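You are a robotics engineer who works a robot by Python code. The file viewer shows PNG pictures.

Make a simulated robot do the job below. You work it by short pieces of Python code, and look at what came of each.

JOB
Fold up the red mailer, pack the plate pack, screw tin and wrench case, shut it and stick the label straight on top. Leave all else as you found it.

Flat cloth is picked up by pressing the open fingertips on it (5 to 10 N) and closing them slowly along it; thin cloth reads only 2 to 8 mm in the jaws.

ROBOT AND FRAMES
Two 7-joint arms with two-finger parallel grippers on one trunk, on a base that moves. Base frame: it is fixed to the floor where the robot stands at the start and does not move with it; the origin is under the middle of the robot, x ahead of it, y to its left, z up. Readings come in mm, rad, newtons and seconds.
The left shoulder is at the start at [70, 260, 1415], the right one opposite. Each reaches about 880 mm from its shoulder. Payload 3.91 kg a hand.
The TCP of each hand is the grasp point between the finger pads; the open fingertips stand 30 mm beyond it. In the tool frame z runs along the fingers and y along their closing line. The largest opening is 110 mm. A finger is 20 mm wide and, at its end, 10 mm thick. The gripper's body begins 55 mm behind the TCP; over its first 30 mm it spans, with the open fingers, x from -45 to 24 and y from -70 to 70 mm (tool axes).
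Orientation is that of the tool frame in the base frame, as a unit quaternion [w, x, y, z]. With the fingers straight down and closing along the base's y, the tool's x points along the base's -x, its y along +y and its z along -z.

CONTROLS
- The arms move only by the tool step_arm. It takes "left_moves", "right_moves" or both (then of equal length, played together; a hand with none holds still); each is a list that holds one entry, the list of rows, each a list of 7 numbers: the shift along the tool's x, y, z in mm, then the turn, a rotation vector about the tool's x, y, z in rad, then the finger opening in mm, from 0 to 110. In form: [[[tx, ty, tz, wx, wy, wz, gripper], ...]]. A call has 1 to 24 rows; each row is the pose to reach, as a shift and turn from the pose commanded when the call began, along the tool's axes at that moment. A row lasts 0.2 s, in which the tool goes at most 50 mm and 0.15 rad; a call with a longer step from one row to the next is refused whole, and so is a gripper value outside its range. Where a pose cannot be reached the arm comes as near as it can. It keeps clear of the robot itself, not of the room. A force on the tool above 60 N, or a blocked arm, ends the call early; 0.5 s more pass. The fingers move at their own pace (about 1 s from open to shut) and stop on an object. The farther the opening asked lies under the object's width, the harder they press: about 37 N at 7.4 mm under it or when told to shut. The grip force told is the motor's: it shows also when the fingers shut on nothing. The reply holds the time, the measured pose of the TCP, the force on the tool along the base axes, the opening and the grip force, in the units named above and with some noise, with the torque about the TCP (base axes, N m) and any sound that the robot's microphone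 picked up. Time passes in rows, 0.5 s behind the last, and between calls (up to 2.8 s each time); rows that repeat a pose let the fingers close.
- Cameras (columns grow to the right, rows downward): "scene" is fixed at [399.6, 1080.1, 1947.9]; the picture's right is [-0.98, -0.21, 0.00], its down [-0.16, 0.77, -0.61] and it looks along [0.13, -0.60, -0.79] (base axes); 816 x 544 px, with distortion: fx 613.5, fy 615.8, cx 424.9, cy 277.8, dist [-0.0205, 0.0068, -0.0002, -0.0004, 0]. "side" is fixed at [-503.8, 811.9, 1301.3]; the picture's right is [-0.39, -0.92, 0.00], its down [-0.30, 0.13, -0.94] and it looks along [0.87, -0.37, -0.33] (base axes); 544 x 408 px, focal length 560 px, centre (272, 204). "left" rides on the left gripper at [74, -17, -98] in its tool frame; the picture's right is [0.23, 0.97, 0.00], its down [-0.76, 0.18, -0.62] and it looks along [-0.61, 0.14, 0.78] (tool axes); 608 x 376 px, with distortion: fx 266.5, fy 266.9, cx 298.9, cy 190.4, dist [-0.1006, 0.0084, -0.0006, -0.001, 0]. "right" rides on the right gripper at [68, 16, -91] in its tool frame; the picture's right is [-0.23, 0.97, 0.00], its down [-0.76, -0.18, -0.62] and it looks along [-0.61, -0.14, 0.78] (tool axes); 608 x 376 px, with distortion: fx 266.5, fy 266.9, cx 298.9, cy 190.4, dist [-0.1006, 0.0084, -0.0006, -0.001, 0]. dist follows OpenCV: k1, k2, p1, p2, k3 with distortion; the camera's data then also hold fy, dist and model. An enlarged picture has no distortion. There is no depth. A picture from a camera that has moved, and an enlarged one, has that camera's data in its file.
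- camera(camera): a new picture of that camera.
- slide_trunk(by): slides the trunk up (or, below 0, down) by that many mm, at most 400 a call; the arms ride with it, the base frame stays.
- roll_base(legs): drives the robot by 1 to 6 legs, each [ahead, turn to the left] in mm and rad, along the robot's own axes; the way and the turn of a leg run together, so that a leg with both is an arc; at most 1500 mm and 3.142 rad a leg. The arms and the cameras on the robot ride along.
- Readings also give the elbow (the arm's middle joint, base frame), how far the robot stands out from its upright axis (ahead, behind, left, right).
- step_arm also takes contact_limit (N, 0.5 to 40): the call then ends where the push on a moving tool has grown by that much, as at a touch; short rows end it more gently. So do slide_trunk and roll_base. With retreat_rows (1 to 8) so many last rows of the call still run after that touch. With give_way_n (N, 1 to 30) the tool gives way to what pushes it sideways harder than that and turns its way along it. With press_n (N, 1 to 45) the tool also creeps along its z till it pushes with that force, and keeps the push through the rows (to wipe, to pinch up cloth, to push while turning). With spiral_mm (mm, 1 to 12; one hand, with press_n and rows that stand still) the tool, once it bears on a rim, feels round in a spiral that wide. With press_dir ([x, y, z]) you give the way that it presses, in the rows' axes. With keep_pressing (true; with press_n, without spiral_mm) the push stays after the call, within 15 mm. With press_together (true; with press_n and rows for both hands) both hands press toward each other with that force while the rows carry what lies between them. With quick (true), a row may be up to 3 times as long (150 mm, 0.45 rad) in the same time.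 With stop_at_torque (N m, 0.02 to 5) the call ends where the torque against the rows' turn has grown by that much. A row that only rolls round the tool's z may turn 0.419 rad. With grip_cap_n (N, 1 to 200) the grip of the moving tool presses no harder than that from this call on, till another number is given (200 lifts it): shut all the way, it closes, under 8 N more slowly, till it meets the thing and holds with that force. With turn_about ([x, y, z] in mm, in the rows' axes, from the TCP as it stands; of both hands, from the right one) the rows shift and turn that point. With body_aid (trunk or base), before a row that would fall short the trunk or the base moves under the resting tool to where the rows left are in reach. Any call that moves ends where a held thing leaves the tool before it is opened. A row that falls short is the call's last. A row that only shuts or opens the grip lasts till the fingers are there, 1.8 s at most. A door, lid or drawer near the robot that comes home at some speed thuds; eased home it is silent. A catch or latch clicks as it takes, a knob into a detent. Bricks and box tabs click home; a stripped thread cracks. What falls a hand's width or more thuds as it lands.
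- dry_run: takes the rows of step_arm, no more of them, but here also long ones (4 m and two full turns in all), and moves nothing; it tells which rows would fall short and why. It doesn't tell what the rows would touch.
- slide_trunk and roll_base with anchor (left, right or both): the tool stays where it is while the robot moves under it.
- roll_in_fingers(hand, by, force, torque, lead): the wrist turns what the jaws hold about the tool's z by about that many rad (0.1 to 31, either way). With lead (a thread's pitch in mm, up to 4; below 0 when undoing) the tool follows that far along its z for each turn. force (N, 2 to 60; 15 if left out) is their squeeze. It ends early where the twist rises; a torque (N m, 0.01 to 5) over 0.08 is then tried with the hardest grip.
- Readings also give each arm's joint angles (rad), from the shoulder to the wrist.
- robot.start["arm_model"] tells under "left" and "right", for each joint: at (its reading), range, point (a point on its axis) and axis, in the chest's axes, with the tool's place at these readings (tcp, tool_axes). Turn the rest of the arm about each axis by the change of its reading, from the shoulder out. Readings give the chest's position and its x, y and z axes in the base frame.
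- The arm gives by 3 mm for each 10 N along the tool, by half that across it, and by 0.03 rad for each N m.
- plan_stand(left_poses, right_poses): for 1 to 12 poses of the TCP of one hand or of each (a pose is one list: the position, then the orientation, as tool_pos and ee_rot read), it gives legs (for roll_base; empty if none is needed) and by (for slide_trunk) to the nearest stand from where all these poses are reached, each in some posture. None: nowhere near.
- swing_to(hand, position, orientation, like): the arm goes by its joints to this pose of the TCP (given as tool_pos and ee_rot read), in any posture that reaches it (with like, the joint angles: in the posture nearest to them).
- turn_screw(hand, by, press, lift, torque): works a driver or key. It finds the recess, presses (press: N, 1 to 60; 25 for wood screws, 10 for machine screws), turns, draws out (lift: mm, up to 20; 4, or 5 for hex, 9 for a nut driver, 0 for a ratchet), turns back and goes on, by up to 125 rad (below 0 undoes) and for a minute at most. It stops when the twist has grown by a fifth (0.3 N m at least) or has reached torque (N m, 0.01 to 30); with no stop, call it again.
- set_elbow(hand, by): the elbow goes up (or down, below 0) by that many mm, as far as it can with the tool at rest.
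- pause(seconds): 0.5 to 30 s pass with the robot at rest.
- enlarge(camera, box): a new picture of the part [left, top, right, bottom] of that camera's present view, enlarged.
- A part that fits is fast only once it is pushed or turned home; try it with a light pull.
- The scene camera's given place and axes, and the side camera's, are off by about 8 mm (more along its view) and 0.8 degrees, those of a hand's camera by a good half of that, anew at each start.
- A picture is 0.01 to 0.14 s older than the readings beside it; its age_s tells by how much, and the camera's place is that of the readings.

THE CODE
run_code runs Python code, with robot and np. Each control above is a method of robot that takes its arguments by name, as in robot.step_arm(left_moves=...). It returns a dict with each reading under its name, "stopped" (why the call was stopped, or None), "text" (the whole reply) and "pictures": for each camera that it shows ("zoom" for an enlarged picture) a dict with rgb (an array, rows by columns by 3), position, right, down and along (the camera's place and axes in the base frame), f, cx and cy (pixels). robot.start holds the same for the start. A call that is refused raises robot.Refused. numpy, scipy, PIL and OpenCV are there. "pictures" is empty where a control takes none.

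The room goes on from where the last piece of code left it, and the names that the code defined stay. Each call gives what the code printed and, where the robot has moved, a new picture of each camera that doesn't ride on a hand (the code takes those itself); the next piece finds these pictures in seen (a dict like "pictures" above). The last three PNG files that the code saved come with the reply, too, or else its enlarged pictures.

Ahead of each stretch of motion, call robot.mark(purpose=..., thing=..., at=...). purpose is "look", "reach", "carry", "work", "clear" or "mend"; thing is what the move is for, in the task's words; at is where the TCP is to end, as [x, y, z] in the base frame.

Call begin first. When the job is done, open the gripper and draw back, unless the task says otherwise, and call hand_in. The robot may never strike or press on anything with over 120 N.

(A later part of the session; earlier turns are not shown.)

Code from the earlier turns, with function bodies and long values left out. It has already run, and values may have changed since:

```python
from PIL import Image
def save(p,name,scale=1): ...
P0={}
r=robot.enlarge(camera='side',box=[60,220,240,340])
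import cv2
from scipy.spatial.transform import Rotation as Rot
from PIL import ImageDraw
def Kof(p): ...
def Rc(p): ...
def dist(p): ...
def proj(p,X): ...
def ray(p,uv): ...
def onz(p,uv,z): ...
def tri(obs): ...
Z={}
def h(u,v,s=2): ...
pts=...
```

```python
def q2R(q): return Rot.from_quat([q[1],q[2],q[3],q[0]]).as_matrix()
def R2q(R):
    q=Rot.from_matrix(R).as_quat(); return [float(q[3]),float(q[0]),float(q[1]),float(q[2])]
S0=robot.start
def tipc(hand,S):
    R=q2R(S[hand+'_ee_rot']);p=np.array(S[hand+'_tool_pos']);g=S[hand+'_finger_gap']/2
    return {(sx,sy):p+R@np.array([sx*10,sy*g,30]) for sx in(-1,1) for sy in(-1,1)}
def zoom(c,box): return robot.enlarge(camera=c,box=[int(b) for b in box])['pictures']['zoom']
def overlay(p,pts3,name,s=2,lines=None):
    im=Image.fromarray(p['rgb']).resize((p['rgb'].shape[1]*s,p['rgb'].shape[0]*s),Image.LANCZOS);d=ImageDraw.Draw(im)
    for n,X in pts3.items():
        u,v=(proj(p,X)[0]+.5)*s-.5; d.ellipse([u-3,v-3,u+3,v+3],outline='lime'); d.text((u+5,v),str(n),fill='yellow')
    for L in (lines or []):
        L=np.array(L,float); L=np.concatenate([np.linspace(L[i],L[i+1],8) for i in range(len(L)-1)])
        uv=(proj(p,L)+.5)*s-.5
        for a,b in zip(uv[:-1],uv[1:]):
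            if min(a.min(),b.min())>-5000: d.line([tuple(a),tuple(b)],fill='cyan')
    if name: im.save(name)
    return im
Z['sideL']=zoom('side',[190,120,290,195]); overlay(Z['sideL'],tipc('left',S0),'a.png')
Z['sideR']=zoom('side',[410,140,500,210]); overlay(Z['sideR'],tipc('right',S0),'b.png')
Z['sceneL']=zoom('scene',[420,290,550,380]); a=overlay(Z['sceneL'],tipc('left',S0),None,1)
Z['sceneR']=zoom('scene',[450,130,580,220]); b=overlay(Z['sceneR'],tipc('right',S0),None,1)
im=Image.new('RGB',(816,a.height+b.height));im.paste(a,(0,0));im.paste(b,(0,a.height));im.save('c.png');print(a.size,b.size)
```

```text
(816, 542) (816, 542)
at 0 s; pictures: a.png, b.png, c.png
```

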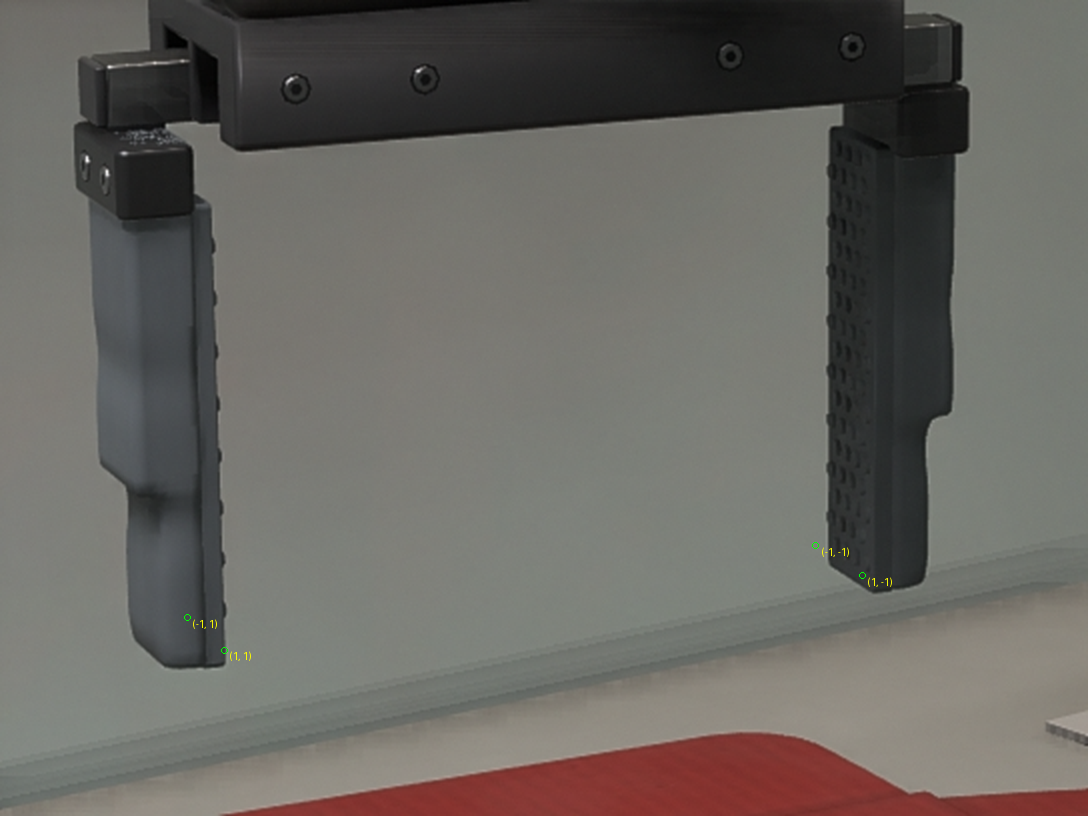

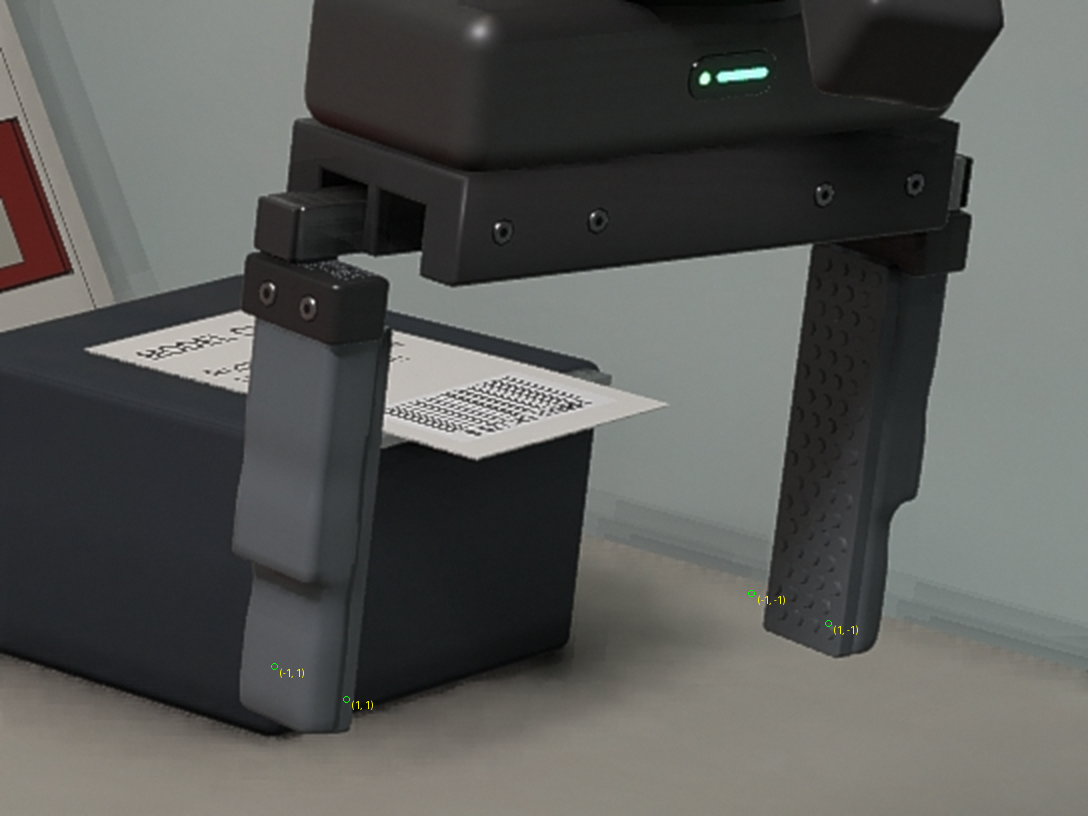

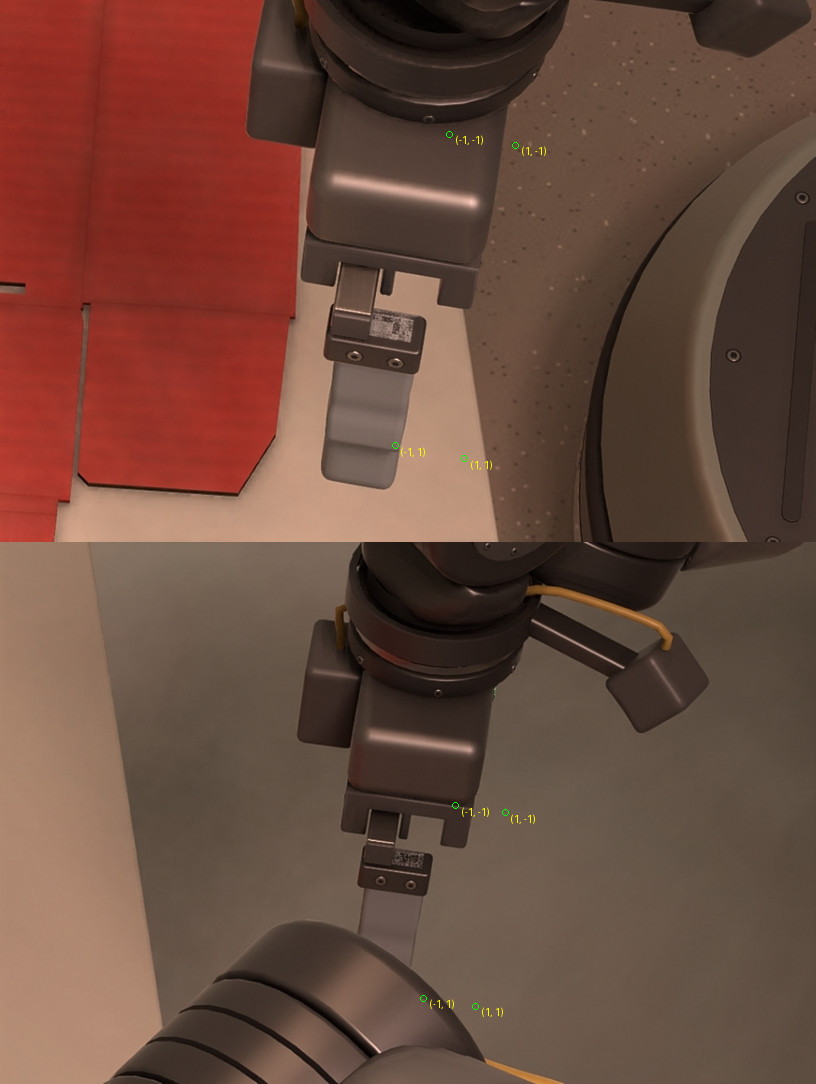

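```python
from scipy.optimize import least_squares
CAM={}  # corrections: fixed cams in base, hand cams in camera frame
def corr(p,c,par=None):
    par=CAM[c] if par is None else par
    R=Rc(p); q=dict(p)
    R2=Rot.from_rotvec(par[3:]).as_matrix()@R
    q['position']=np.array(p['position'],float)+R.T@par[:3]
    q['right'],q['down'],q['along']=R2
    return q
obs=[] # cam name, pic, uv, key, sigma(px)
for n,o in pts.items():
    for c,uv in o.items(): obs.append((c,Z[c],uv,('P',n),0.8))
more={
'Rf':{'right':h(118,513)},'sLf':{'right':h(1078,326)},'sLb':{'right':h(1001,469)},
'eLf':{'scene':h(1322,855),'side':h(376,606),'left':h(986,263)},
'eRf':{'side':h(1015,448),'right':h(268,359)},
'eLb':{'scene':h(708,813),'side':h(139,411),'right':h(1112,561)},
'eRb':{'scene':h(831,178),'side':h(709,299)},
'wL':{'scene':h(406,766),'side':h(66,331),'right':h(984,703)},
'wR':{'scene':h(563,181),'side':h(572,242)},
'nL':{'side':h(762,528),'left':h(447,153),'right':h(770,171)},
'nR':{'side':h(724,540),'left':h(509,160),'right':h(843,148)},
'cLf':{'scene':h(1365,718),'side':h(533,586),'left':h(798,195)},
'cRf':{'side':h(929,485),'left':h(143,117)},
'kLf':{'scene':h(1190,862),'side':h(306,562),'left':h(1001,399)},
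'kLb':{'scene':h(835,838),'side':h(169,451),'left':h(996,658)},
'kRf':{'scene':h(1240,193),'side':h(953,411),'left':h(52,300),'right':h(277,461)},
'kRb':{'scene':h(942,175),'side':h(776,325),'left':h(256,596)},
}
for n,o in more.items():
    for c,uv in o.items(): obs.append((c,Z[c],uv,('P',n),0.9))
def T(c,pic,hand,d,s=2,sg=1.5):
    for k,uv in d.items(): obs.append((c,pic,h(*uv,s=s),('T',hand,k),sg))
T('side',Z['sideL'],'left',{'t++':(225,665),'t+-':(876,592),'t--':(829,563),'A':(85,165),'B':(105,180),'o+':(295,88),'i+':(425,78),'i-':(730,55),'o-':(852,46)},sg=2)
T('side',Z['sideR'],'right',{'t++':(350,730),'t+-':(836,656),'t--':(764,626),'A':(267,292),'B':(308,307),'o+':(503,231),'i+':(597,219),'i-':(824,194),'o-':(914,184)},sg=2)
T('scene',Z['sceneL'],'left',{'A':(354,356),'B':(395,363)},s=1,sg=2)
T('scene',Z['sceneR'],'right',{'A':(380,339),'B':(410,343)},s=1,sg=2)
T('left',P0['left'],'left',{'o-':(190,448),'i-':(412,487),'i+':(890,555),'o+':(1030,570),'t+-':(392,203),'t++':(813,298),'t-+':(794,340)},sg=1)
T('right',P0['right'],'right',{'o-':(293,603),'i-':(415,592),'i+':(776,546),'o+':(938,518),'t+-':(427,343),'t--':(445,380),'t++':(800,264),'t-+':(801,316)},sg=1)
names=sorted({o[3][1] for o in obs if o[3][0]=='P'}); cams=['scene','side','left','right']
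def toolpt(k,g):
    if k[0]=='t': return np.array([10*(1 if k[1]=='+' else -1),55*(1 if k[2]=='+' else -1),30.])
    if k in'AB': return np.array([g[0]*(-1 if k=='A' else 1),g[1],g[2]])
    return np.array([g[3],(g[4] if k[0]=='o' else g[5])*(1 if k[1]=='+' else -1),g[6]])
def unpack(x):
    C={c:x[6*i:6*i+6] for i,c in enumerate(cams)}; g=x[24:31]; z=x[31]; hp=x[32:38].reshape(2,3)
    Pn={n:np.r_[x[38+2*i:40+2*i],z] for i,n in enumerate(names)}
    return C,g,z,hp,Pn
def res(x):
    C,g,z,hp,Pn=unpack(x); r=[]
    for c,pic,uv,key,sg in obs:
        if key[0]=='P': X=Pn[key[1]]
        else:
            hd=key[1]; X=np.array(S0[hd+'_tool_pos'])+hp[int(hd=='right')]+q2R(S0[hd+'_ee_rot'])@toolpt(key[2],g)
        q=corr(pic,c,C[c])
        if c in('left','right'): q['position']=q['position']+hp[int(c=='right')]
        r+=list((proj(q,X)[0]-uv)/sg)
    for c in cams:
        k=1 if c in('scene','side') else .5
        r+=list(C[c][:3]/(np.array([5,5,9])*k))+list(C[c][3:]/(0.009*k))
    r+=list(hp.ravel()/0.5)
    return np.array(r)
x0=np.r_[np.zeros(24),6,72,-48,20,52,30,-63,780,np.zeros(6)]
for n in names:
    o=[o for o in obs if o[3]==('P',n)][0]; x0=np.r_[x0,onz(o[1],o[2],780)[0,:2]]
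sol=least_squares(res,x0,loss='soft_l1',x_scale='jac')
C,g,zt,hp,Pn=unpack(sol.x); CAM.update(C)
print('rms',np.sqrt(np.mean(res(sol.x)**2)),'z',zt,g,hp)
cov=np.linalg.inv(sol.jac.T@sol.jac); print('sd z',cov[31,31]**.5,np.sqrt(np.diag(cov))[38:44])
for c in cams: print(c,C[c][:3],np.degrees(C[c][3:]).round(2).tolist())
for n in names: print(n,Pn[n])
rr=res(sol.x)[:2*len(obs)].reshape(-1,2)
for o,e in zip(obs,rr):
    if np.abs(e).max()>1.8: print(o[0],o[3],e)
```

```text
rms 0.9379050495873597 z 801.4076534409562 [  5.5  71.3 -48.   23.   45.7  25.1 -63.6] [[-0.1 -0.2 -0.1]
 [ 0.1  0.2  0. ]]
sd z 0.7860777791647077 [1.5 1.  1.1 0.9 1.7 1.5]
scene [ 3.3 -3.4 -1.6] [0.11, -0.94, -0.43]
side [-1.5 -1.2  3. ] [-0.09, -0.04, 0.38]
left [-2.1  6.5  7.6] [-0.25, 0.09, 0.17]
right [ -3.1  -5.5 -19.4] [-0.25, 0.31, -0.08]
Lb [642.  553.2 801.4]
Lf [497.  535.3 801.4]
Rb [710.4  -9.6 801.4]
Rf [565.7 -27.  801.4]
cLf [434.  364.1 801.4]
cRf [463.  125.6 801.4]
eLb [718.2 472.3 801.4]
eLf [442.3 439.3 801.4]
eRb [765.1  87.1 801.4]
eRf [489.6  53.6 801.4]
kLb [658.5 473.2 801.4]
kLf [499.7 453.7 801.4]
kRb [707.4  72.6 801.4]
kRf [548.7  53.5 801.4]
nL [449.8 232.7 801.4]
nR [447.  255.2 801.4]
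sLb [631.2 383.5 801.4]
sLf [548.3 373.7 801.4]
sRb [659.5 151.6 801.4]
sRf [576.3 141.9 801.4]
wL [860.5 475.8 801.4]
wR [904.3 116.5 801.4]
left ('T', 'left', 't++') [ 0.4 -2.5]
left ('T', 'left', 't-+') [-5.7  6. ]
right ('T', 'right', 't+-') [-0.4 -2.1]
right ('T', 'right', 't--') [3.5 4.5]
right ('T', 'right', 't-+') [-0.6  3.4]
at 0 s; pictures: none, as the robot has not moved
```

```python
def pic(c,box=None):
    p=robot.camera(camera=c)['pictures'][c] if box is None else zoom(c,box)
    return corr(p,c)
def rectify(p,O,ex,ey,ur,vr,s=2,grid=20,name=None):
    # picture: right = ex, up = ey
    us=np.arange(ur[0],ur[1],1/s); vs=np.arange(vr[1],vr[0],-1/s)
    U,V=np.meshgrid(us,vs)
    X=np.array(O)+U[...,None]*np.array(ex)+V[...,None]*np.array(ey)
    uv=proj(p,X.reshape(-1,3)).reshape(U.shape+(2,)).astype(np.float32)
    im=Image.fromarray(cv2.remap(np.ascontiguousarray(p['rgb']),uv[...,0],uv[...,1],cv2.INTER_CUBIC)); d=ImageDraw.Draw(im,'RGBA')
    if grid:
        for u in np.arange(np.ceil(ur[0]/grid)*grid,ur[1],grid):
            x=(u-ur[0])*s; d.line([x,0,x,im.height],fill=(0,255,255,50)); d.text((x+2,2),'%d'%u,fill='yellow')
        for v in np.arange(np.ceil(vr[0]/grid)*grid,vr[1],grid):
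            y=(vr[1]-v)*s; d.line([0,y,im.width,y],fill=(0,255,255,50)); d.text((2,y+2),'%d'%v,fill='yellow')
    if name: im.save(name)
    return im
O=np.mean([Pn[k] for k in('sLb','sLf','sRb','sRf')],0)
e=(Pn['Lb']+Pn['Lf']-Pn['Rb']-Pn['Rf']); eY=e/np.linalg.norm(e); eX=np.array([eY[1],-eY[0],0])
print(O,np.degrees(np.arctan2(eX[1],eX[0])))
for n in names: print(n,np.array([(Pn[n]-O)@eX,(Pn[n]-O)@eY]))
rectify(corr(Z['scene'],'scene'),O,-eY,eX,(-310,310),(-180,400),2.2,20,'a.png')
rectify(pic('scene'),[0,0,800],[0,-1,0],[1,0,0],(-900,450),(300,1100),1,50,'b.png')
```

```text
[603.8 262.7 801.4] 6.9488157343192105
Lb [ 73.  283.7]
Lf [-73.1 283.5]
Rb [  72.8 -283.2]
Rf [ -72.9 -282.9]
cLf [-156.4  121.2]
cRf [-156.4 -119. ]
eLb [138.9 194.3]
eLf [-139.   194.9]
eRb [ 138.9 -193.8]
eRf [-138.7 -193.7]
kLb [ 79.8 202.4]
kLf [-80.3 202.2]
kRb [  79.9 -201.2]
kRf [ -80. -201.]
nL [-156.5  -11.1]
nR [-156.6   11.5]
sLb [ 41.8 116.6]
sLf [-41.7 116.9]
sRb [  41.9 -117. ]
sRf [ -41.9 -116.6]
wL [280.5 180.5]
wR [ 280.6 -181.5]
at 0 s; pictures: a.png, b.png
```

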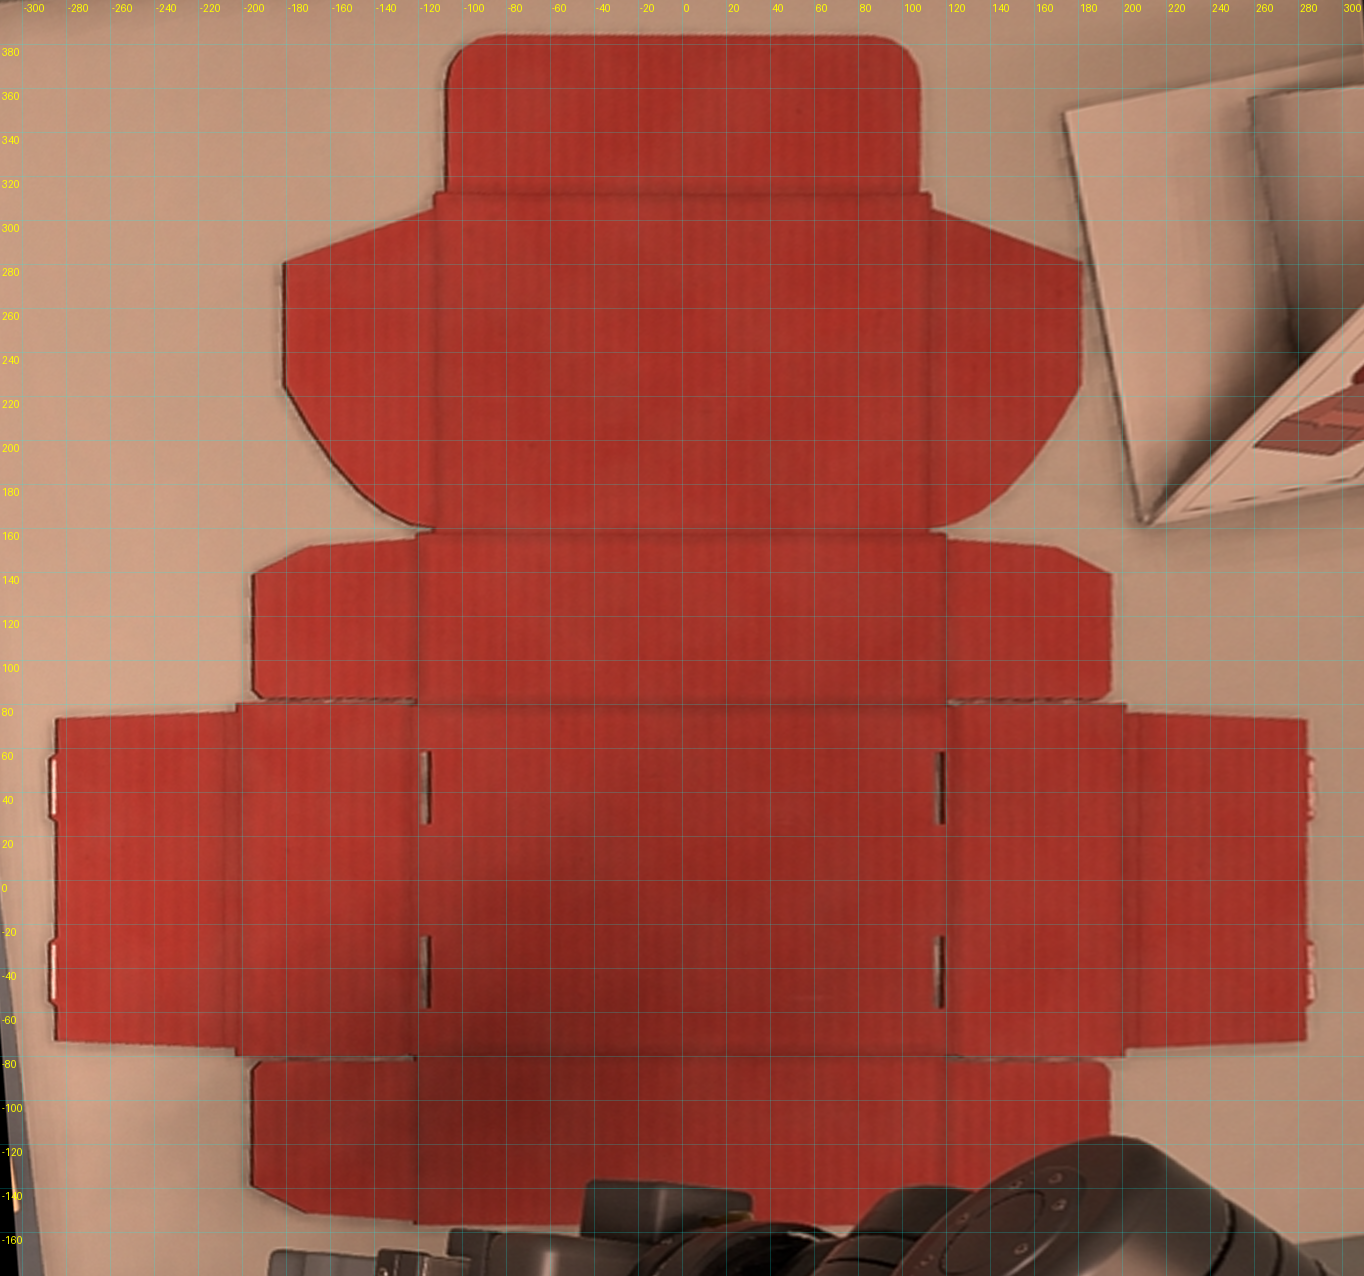

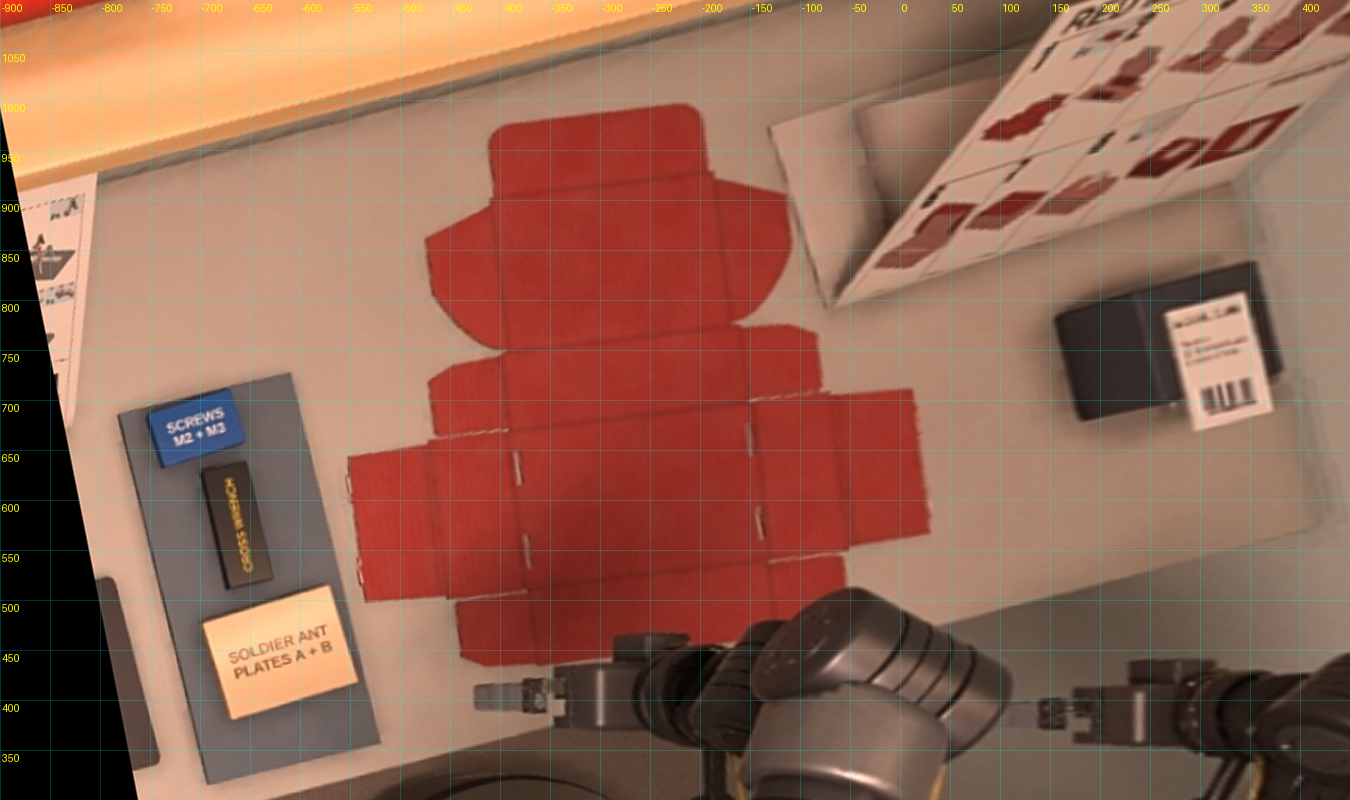

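```python
Z['e1']=pic('side',[205,240,295,300]); save(Z['e1'],'a.png',2)
Z['g_scene']=pic('scene',[285,395,515,530]); save(Z['g_scene'],'b.png',2)
Z['g_side']=pic('side',[60,220,240,340])
Z['g_left']=pic('left',[310,10,500,260]); save(Z['g_left'],'c.png',2)
```

```text
at 0 s; pictures: a.png, b.png, c.png
```

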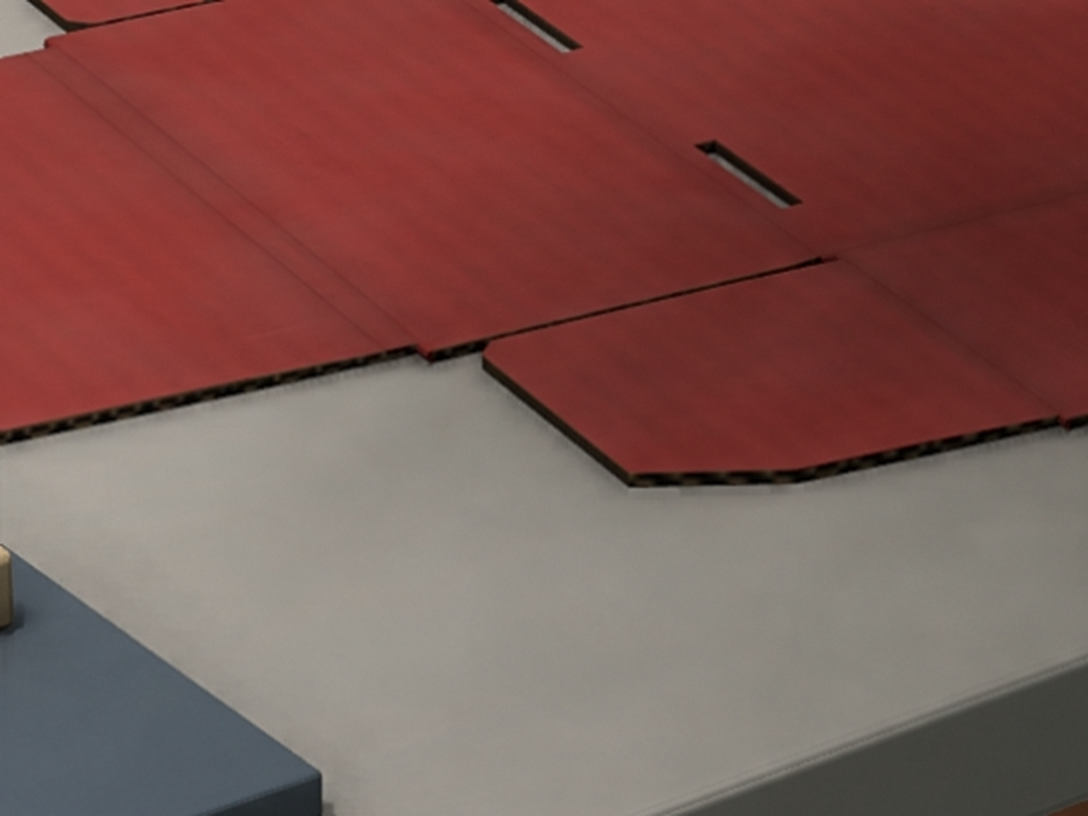

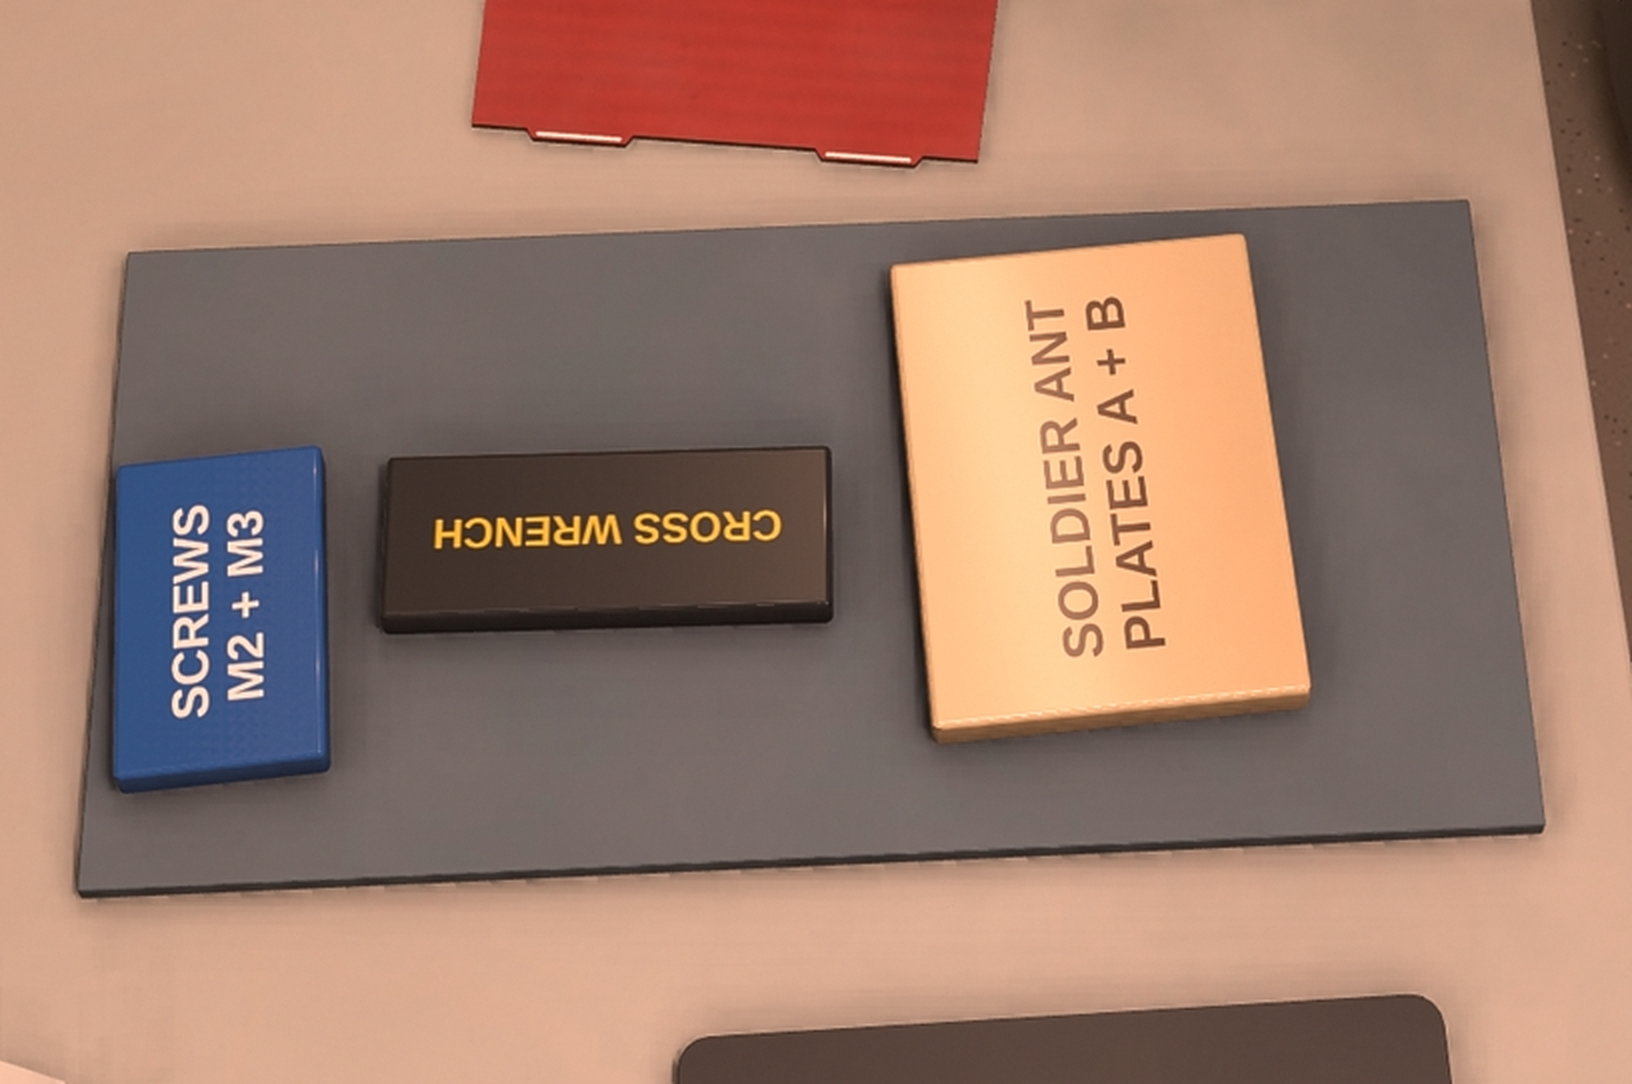

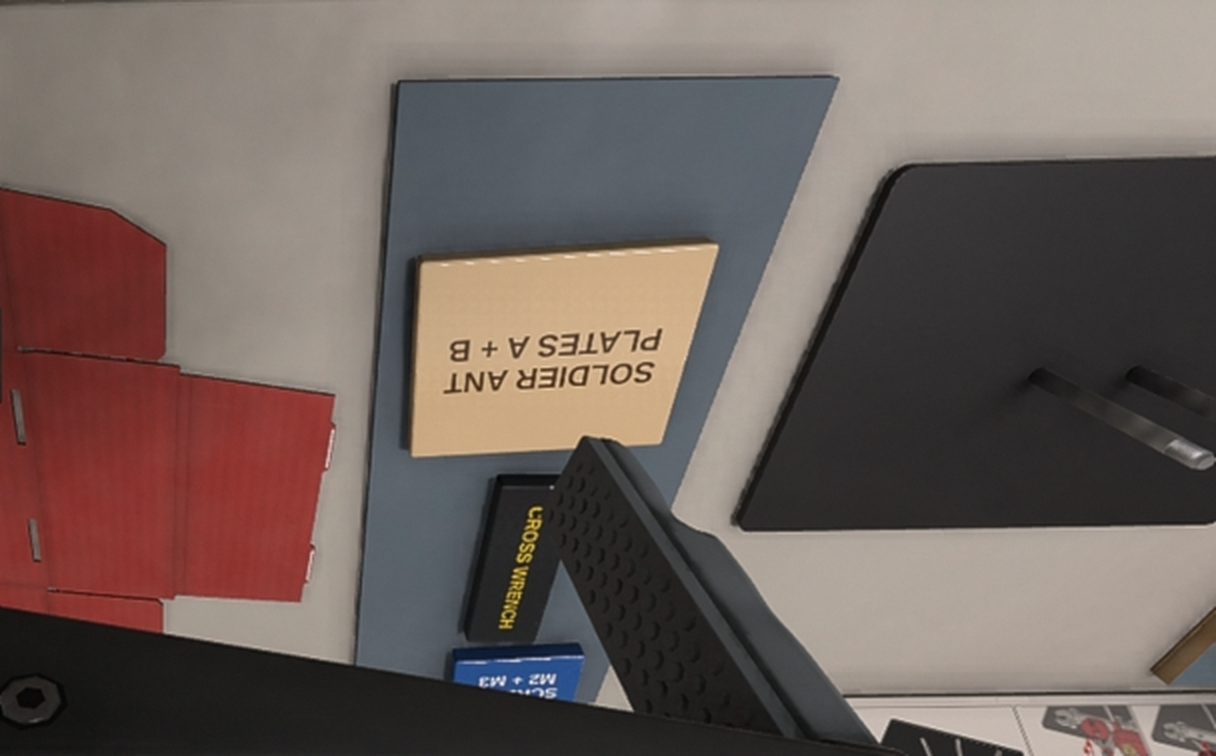

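```python
gs,gd,gl=Z['g_scene'],Z['g_side'],Z['g_left']
G={
'pl_fR':[(gs,h(1245,234)),(gd,h(882,421)),(gl,h(418,262))],
'pl_fL':[(gs,h(1310,688)),(gd,h(510,552)),(gl,h(718,243))],
'pl_bL':[(gs,h(932,725)),(gd,h(355,428)),(gl,h(662,443))],
'pl_bR':[(gs,h(892,267)),(gd,h(717,316)),(gl,h(413,457))],
'wr_fR':[(gs,h(830,447)),(gd,h(549,337)),(gl,h(499,487))],
'wr_fL':[(gs,h(832,604)),(gd,h(421,370))],
'wr_bL':[(gs,h(385,614)),(gd,h(287,245))],
'wr_bR':[(gs,h(389,459)),(gd,h(407,218)),(gl,h(470,641))],
'ti_fR':[(gs,h(322,446)),(gd,h(396,198)),(gl,h(456,660))],
'ti_fL':[(gs,h(328,755)),(gd,h(173,263)),(gl,h(583,656))],
'ti_bL':[(gs,h(113,777)),(gd,h(109,212))],
'ti_bR':[(gs,h(118,466)),(gd,h(329,154))],
'mat_fR':[(gs,h(1468,200)),(gd,h(1037,533)),(gl,h(398,81))],
'mat_fL':[(gs,h(1545,824)),(gd,h(495,720)),(gl,h(839,78))],
'mat_bL':[(gs,h(78,889)),(gd,h(37,254))],
'mat_bR':[(gs,h(129,253)),(gd,h(498,144))],
}
GP={}
for n,o in G.items():
    X,e=tri(o); GP[n]=X; print(n,X,np.array(e))
Z['lab_scene']=pic('scene',[340,95,460,175]); save(Z['lab_scene'],'a.png',2)
Z['lab_side']=corr(Z['sideR'],'side')
sd=pic('side'); save(sd,'b.png',2)
```

```text
pl_fR [418.  551.5 819.4] [0.8 0.4 0.7]
pl_fL [380.6 674.6 819.5] [0.4 0.8 0.5]
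pl_bL [475.3 703.9 820.3] [0.7 0.9 0.9]
pl_bR [512.3 581.1 820.2] [0.3 1.1 0.9]
wr_fR [519.3 634.5 819. ] [1.2 0.2 1.2]
wr_fL [508.4 677.5 819.8] [0.1 0.1]
wr_bL [623.5 703.5 820.5] [0.1 0.1]
wr_bR [633.6 662.2 820.4] [0.6 1.4 1.3]
ti_fR [653.2 661.8 819.6] [0.1 0.1 0.1]
ti_fL [629.  741.3 818.8] [0.8 1.  1.6]
ti_bL [681.1 757.6 818.6] [0.1 0.1]
ti_bR [705.7 677.7 818.9] [0.1 0.1]
mat_fR [357.  522.5 805.4] [0.4 0.3 0.1]
mat_fL [315.3 692.7 805.7] [0.7 1.3 0.8]
mat_bL [684.3 782.9 805.3] [0. 0.]
mat_bR [725.8 612.6 805.2] [0.1 0.1]
at 0 s; pictures: a.png, b.png
```

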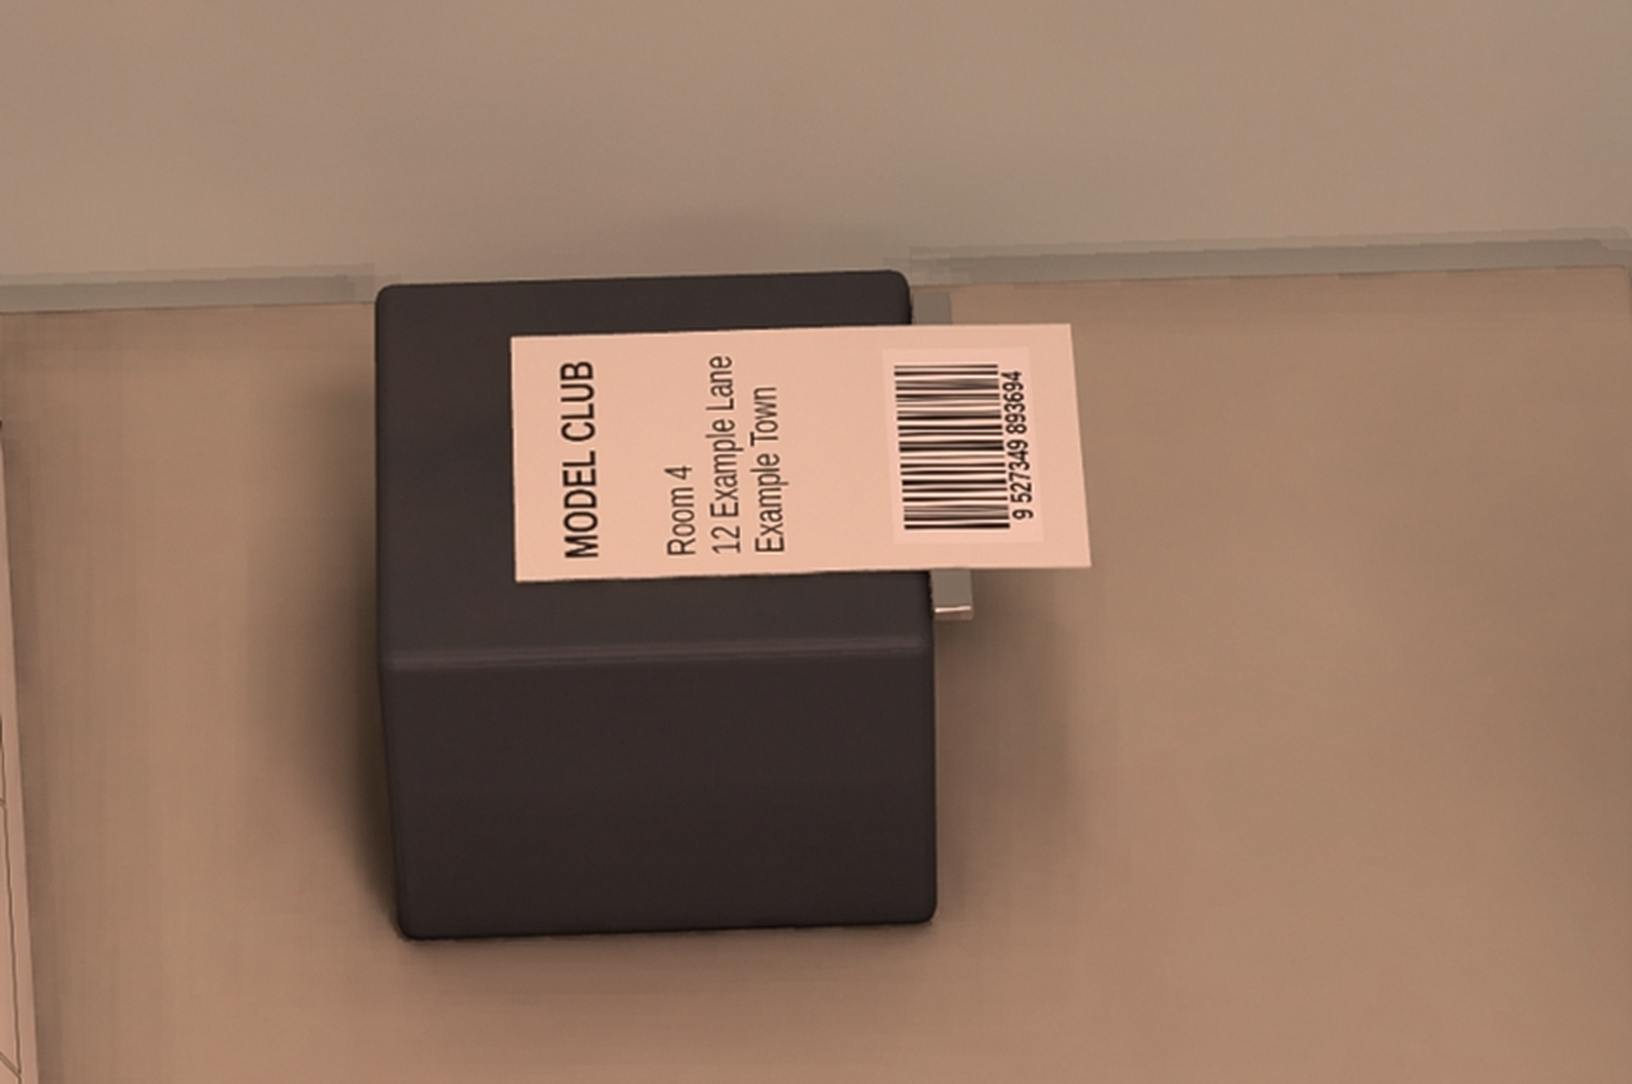

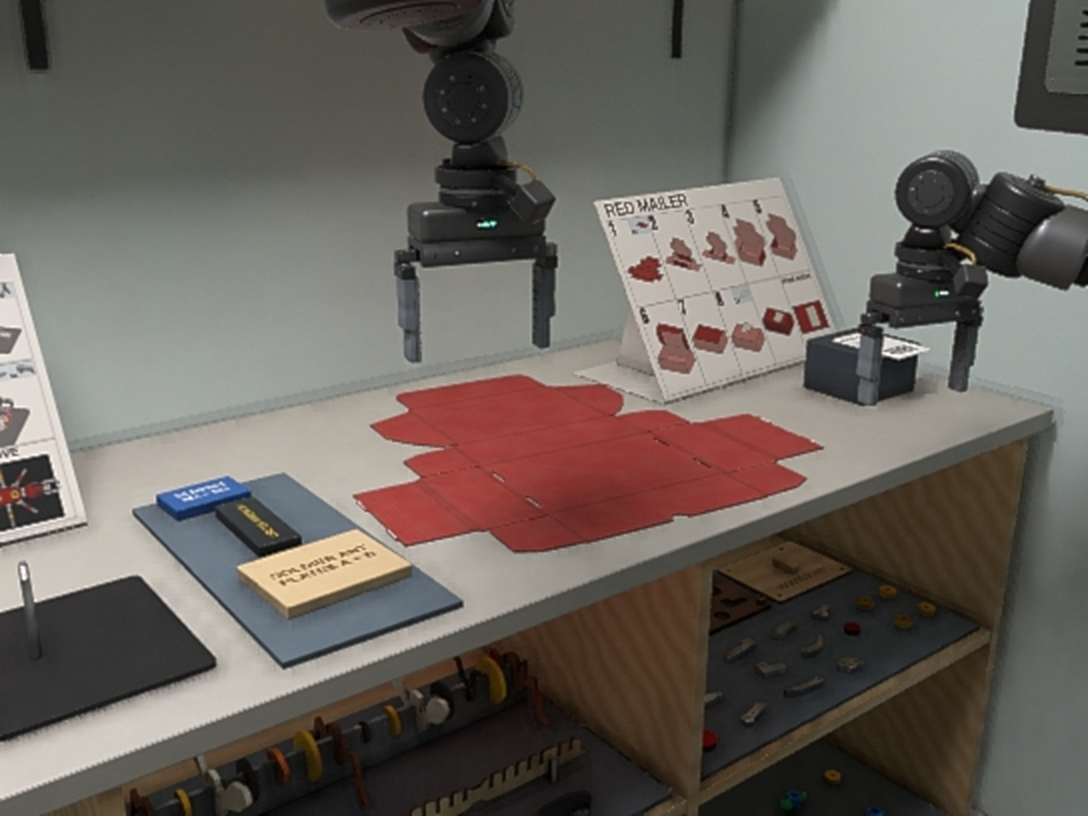

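```python
ls,ld=Z['lab_scene'],Z['lab_side']
for n,o in {'lab_fL':[(ls,h(1091,567)),(ld,h(479,459))],'lab_fR':[(ls,h(1070,323)),(ld,h(668,404))],'lab_bL':[(ls,h(516,582)),(ld,h(85,349))]}.items():
    X,e=tri(o); GP[n]=X; print(n,X,np.array(e))
sc=pic('scene')
print('lab_bR',onz(ls,h(511,337),GP['lab_bL'][2]))
print('disp base',onz(ls,[h(403,938),h(935,921)],799.5))
print('table corner',onz(ls,h(1628,266),799.5), 'edge',onz(sc,[(521,520),(470,190),(215,270),(170,500)],799.5))
print('card topL',tri([(sc,(265,147)),(sd,h(594,200))]),'topR',tri([(sc,(273,41)),(sd,h(778,178))]),'botL',tri([(sc,(345,221)),(sd,h(665,402))]))
for z in(1300,1400,1450,1500): print('shelf',z,onz(sc,[(262,0),(165,540)],z))
# bracket foot on back wall
d=ray(sd,h(37,68))[0]
n=np.array([np.cos(np.radians(13.8)),np.sin(np.radians(13.8)),0]); w=onz(sc,(215,270),799.5)[0]
print('bracket foot',sd['position']+d*((w-sd['position'])@n)/(d@n))
print(robot.plan_stand.__doc__)
```

```text
lab_fL [ 650.4 -204.8  873.7] [0.2 0.2]
lab_fR [ 669.4 -277.3  874.5] [0.5 0.5]
lab_bL [ 760.7 -176.   874.8] [0.3 0.3]
lab_bR [[ 779.7 -250.3  874.8]]
disp base [[ 782.3 -151.7  799.5]
 [ 677.3 -178.4  799.5]]
table corner [[ 572.  -416.6  799.5]] edge [[ 278.3  716.5  799.5]
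 [ 495.3 -107.3  799.5]
 [1052.9  281.4  799.5]
 [ 921.2  807.7  799.5]]
card topL (array([ 929. ,  124.8, 1066.2]), [np.float64(0.176329299549343), np.float64(0.17632929954944665)]) topR (array([1052.8, -268.8, 1065.8]), [np.float64(2.252635001067285), np.float64(2.2526350010667984)]) botL (array([789.2,  74.5, 805.4]), [np.float64(1.8375483473529375), np.float64(1.8375483473529706)])
shelf 1300 [[ 953.5  -55.2 1300. ]
 [ 680.9  963.3 1300. ]]
shelf 1400 [[ 868.   118.8 1400. ]
 [ 637.2  980.9 1400. ]]
shelf 1450 [[ 825.3  205.8 1450. ]
 [ 615.4  989.7 1450. ]]
shelf 1500 [[ 782.5  292.7 1500. ]
 [ 593.6  998.5 1500. ]]
bracket foot [ 920.7  819.6 1250. ]
None
at 0 s; pictures: none, as the robot has not moved
```

```python
AM=robot.start['arm_model']
def fk(hand,q):
    m=AM[hand]; R=np.eye(3); t=np.zeros(3); P=[]
    for i in range(7):
        a=np.array(m['axis'][i]); a=a/np.linalg.norm(a); p=np.array(m['point'][i])
        P.append(R@p+t)
        Ri=Rot.from_rotvec(a*(q[i]-m['at'][i])).as_matrix()
        t=R@(p-Ri@p)+t; R=R@Ri
    return R@np.array(m['tcp'])+t, R@np.array(m['tool_axes']).T, np.array(P)
def Rz(d): return Rot.from_euler('z',d,degrees=True).as_matrix()
def Rx(d): return Rot.from_euler('x',d,degrees=True).as_matrix()
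def Ry(d): return Rot.from_euler('y',d,degrees=True).as_matrix()
R0=np.diag([-1.,1,-1])
BOX={'O':np.array([O[0],O[1],799.5]),'yaw':6.95}
def Bp(X,Y,Zz): return BOX['O']+Rz(BOX['yaw'])@np.array([X,Y,Zz],float)
def toB(p): return Rz(BOX['yaw']).T@(np.array(p,float)-BOX['O'])
def BR(psi=0,lx=0,ly=0):
    # psi: yaw; lx: wrist leans toward +X (deg); ly: wrist leans toward +Y
    return Rz(BOX['yaw'])@Ry(lx)@Rx(-ly)@Rz(psi)@R0
def ik(hand,p,R,stand,q0=None,n=6):
    bx,by,hd,cz=stand; Rb=Rz(hd); pc=Rb.T@(p-np.array([bx,by,cz])); Rc_=Rb.T@R
    rg=np.array(AM[hand]['range']); mid=rg.mean(1); hw=(rg[:,1]-rg[:,0])/2
    def f(q):
        a,b,P=fk(hand,q)
        return np.r_[(a-pc),Rot.from_matrix(b@Rc_.T).as_rotvec()*300,((q-mid)/hw)**3*1.0]
    best=None; rs=np.random.RandomState(0)
    for k in range(n):
        s=np.array(q0) if(k==0 and q0 is not None) else mid+hw*rs.uniform(-.7,.7,7)
        so=least_squares(f,np.clip(s,rg[:,0]+1e-3,rg[:,1]-1e-3),bounds=(rg[:,0],rg[:,1]),max_nfev=60)
        if best is None or so.cost<best.cost: best=so
    q=best.x; e=np.linalg.norm(f(q)[:6]); P=fk(hand,q)[2]@Rb.T+np.array([bx,by,cz])
    return q,e,np.min(hw-np.abs(q-mid)),P
Rlab=Rz(14.6)@np.array([[0,0,1.],[1,0,0],[0,1,0]])
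poses={'left':{'ear':(Bp(112,144,30),BR()),'swing':(Bp(-10,120,60),BR(0,-40)),'front':(Bp(-106,70,30),BR(-90)),'side':(Bp(0,234,30),BR()),'sideup':(Bp(0,120,170),BR()),'sweep':(Bp(100,185,60),BR(-90,0,45)),'hold':(Bp(0,45,32),BR()),'tin':(np.array([667,710,838.]),BR(-80)),'plate':(np.array([446,628,838.]),BR(-80))},
'right':{'hold':(Bp(-20,-45,30),BR(0,-25)),'hold2':(Bp(0,-45,32),BR()),'side':(Bp(0,-234,30),BR()),'sweep':(Bp(100,-185,60),BR(90,0,-45)),'lab':(np.array([645,-245,875.]),Rlab),'lab2':(Bp(-75,0,95),Rz(-7.6)@Rlab)}}
for cz in(1300,1220):
    print('cz',cz)
    for hd in poses:
        for n,(p,R) in poses[hd].items():
            q,e,mg,P=ik(hd,p,R,(98,147,10,cz),AM[hd]['at'],3)
            print(hd,n,'err %.1f margin %.2f'%(e,mg),np.round(q,2).tolist(),'elbow',P[3])
r=robot.plan_stand(left_poses=[list(map(float,p))+R2q(R) for p,R in poses['left'].values()],right_poses=[list(map(float,p))+R2q(R) for p,R in poses['right'].values()])
print(r['text'])
```

```text
cz 1300
left ear err 0.0 margin 0.36 [0.79, -0.04, -0.07, 0.76, -0.85, -1.55, 0.87] elbow [ 410.6  448.4 1056. ]
left swing err 0.0 margin 0.60 [0.38, 0.47, -0.95, 1.91, -0.05, -1.33, 1.03] elbow [239.6 586.1 982.3]
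left front err 0.0 margin 0.37 [1.35, 0.2, -2.04, 1.76, -1.1, -0.31, 1.48] elbow [ 471.3  526.9 1203.3]
left side err 0.0 margin 0.33 [1.29, 0.52, -1.84, 1.41, -1.13, -0.17, 2.4] elbow [ 416.1  631.9 1198.3]
left sideup err 0.0 margin 0.13 [1.67, 0.3, -1.99, 1.67, -1.17, 0.06, 2.87] elbow [ 470.  564. 1325.]
left sweep err 0.0 margin 0.66 [1.22, 0.4, -1.78, 0.7, -0.81, 0.79, 0.42] elbow [ 431.5  592.4 1171.2]
left hold err 0.0 margin 0.15 [0.43, -0.12, -0.54, 1.4, 0.45, -1.86, 0.05] elbow [308.2 387.7 970.5]
left tin err 0.0 margin 0.44 [0.91, 0.32, 0.15, 0.47, -0.45, -1.41, -1.35] elbow [ 397.6  588.4 1105.3]
left plate err 0.0 margin 0.39 [1.23, 1.0, -1.82, 1.75, -1.08, -0.27, 0.83] elbow [ 280.6  749.7 1217.3]
right hold err 0.0 margin 0.44 [0.4, 0.07, -0.95, 1.63, 0.07, -1.57, 0.93] elbow [374.4 -70.7 957.8]
right hold2 err 0.0 margin 0.19 [0.45, -0.19, -0.6, 1.32, 0.43, -1.82, 0.25] elbow [377.4  23.  980.1]
right side err 0.0 margin 0.09 [0.31, 0.04, -0.29, 1.61, 0.38, -1.92, -0.04] elbow [354.5 -79.6 948.5]
right sweep err 0.0 margin 0.66 [1.12, 0.5, -1.53, 1.02, -0.81, 0.45, 0.57] elbow [ 547.3 -194.8 1150.9]
right lab err 0.0 margin 0.66 [-0.23, 0.26, 0.54, 1.55, -0.56, 0.26, 1.81] elbow [ 176.1 -218.4  941.9]
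right lab2 err 0.0 margin 0.18 [-0.1, -0.22, -0.97, 1.45, 1.01, 0.17, 1.45] elbow [174.4   5.7 936.5]
cz 1220
left ear err 0.0 margin 0.27 [1.48, 0.13, -1.96, 0.89, -1.2, 0.17, 2.33] elbow [ 488.6  500.3 1173.3]
left swing err 0.0 margin 0.42 [0.36, 0.37, -0.85, 2.09, 0.38, -1.57, 0.49] elbow [245.  554.1 889.1]
left front err 0.0 margin 0.37 [1.57, 0.19, -2.08, 1.95, -1.09, -0.18, 1.66] elbow [ 484.7  525.4 1206.5]
left side err 0.0 margin 0.31 [1.52, 0.55, -1.96, 1.6, -1.15, -0.05, 2.57] elbow [ 423.1  644.2 1192.5]
left sideup err 0.0 margin 0.06 [1.87, 0.31, -2.02, 1.75, -1.17, 0.22, 2.94] elbow [ 457.6  563.  1316.7]
left sweep err 0.0 margin 0.60 [1.35, 0.54, -1.72, 1.0, -0.87, 0.68, 0.55] elbow [ 418.4  637.9 1140.2]
left hold err 0.0 margin 0.13 [1.5, 0.12, -1.93, 1.46, -1.2, -0.03, 2.87] elbow [ 490.6  496.9 1183.7]
left tin err 0.0 margin 0.23 [1.49, 0.39, -2.34, 0.5, -1.04, 0.63, 0.44] elbow [ 449.4  599.5 1168.3]
left plate err 0.0 margin 0.31 [1.54, 1.04, -1.98, 1.93, -1.16, -0.16, 0.98] elbow [ 279.  760. 1201.]
right hold err 0.0 margin 0.20 [0.49, 0.06, -0.99, 1.8, 0.29, -1.81, 0.75] elbow [401.8 -62.2 893.1]
right hold2 err 0.0 margin 0.00 [1.73, -0.16, -2.4, 1.46, -0.73, 0.24, -3.0] elbow [ 561.7   45.5 1257.6]
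right side err 33.9 margin 0.00 [0.32, -0.04, -0.11, 1.75, 0.0, -2.01, 0.17] elbow [355.9 -53.8 871.3]
right sweep err 0.0 margin 0.64 [1.26, 0.6, -1.55, 1.25, -0.83, 0.41, 0.74] elbow [ 554.2 -227.5 1119.2]
right lab err 0.0 margin 0.67 [-0.25, 0.27, 0.62, 1.82, -0.61, 0.05, 1.97] elbow [ 168.9 -223.6  864.5]
right lab2 err 0.0 margin 0.17 [-0.1, -0.23, -1.02, 1.73, 1.04, 0.03, 1.21] elbow [172.4   8.4 857.5]
legs: None
by: None
at 0 s; pictures: scene, side
```

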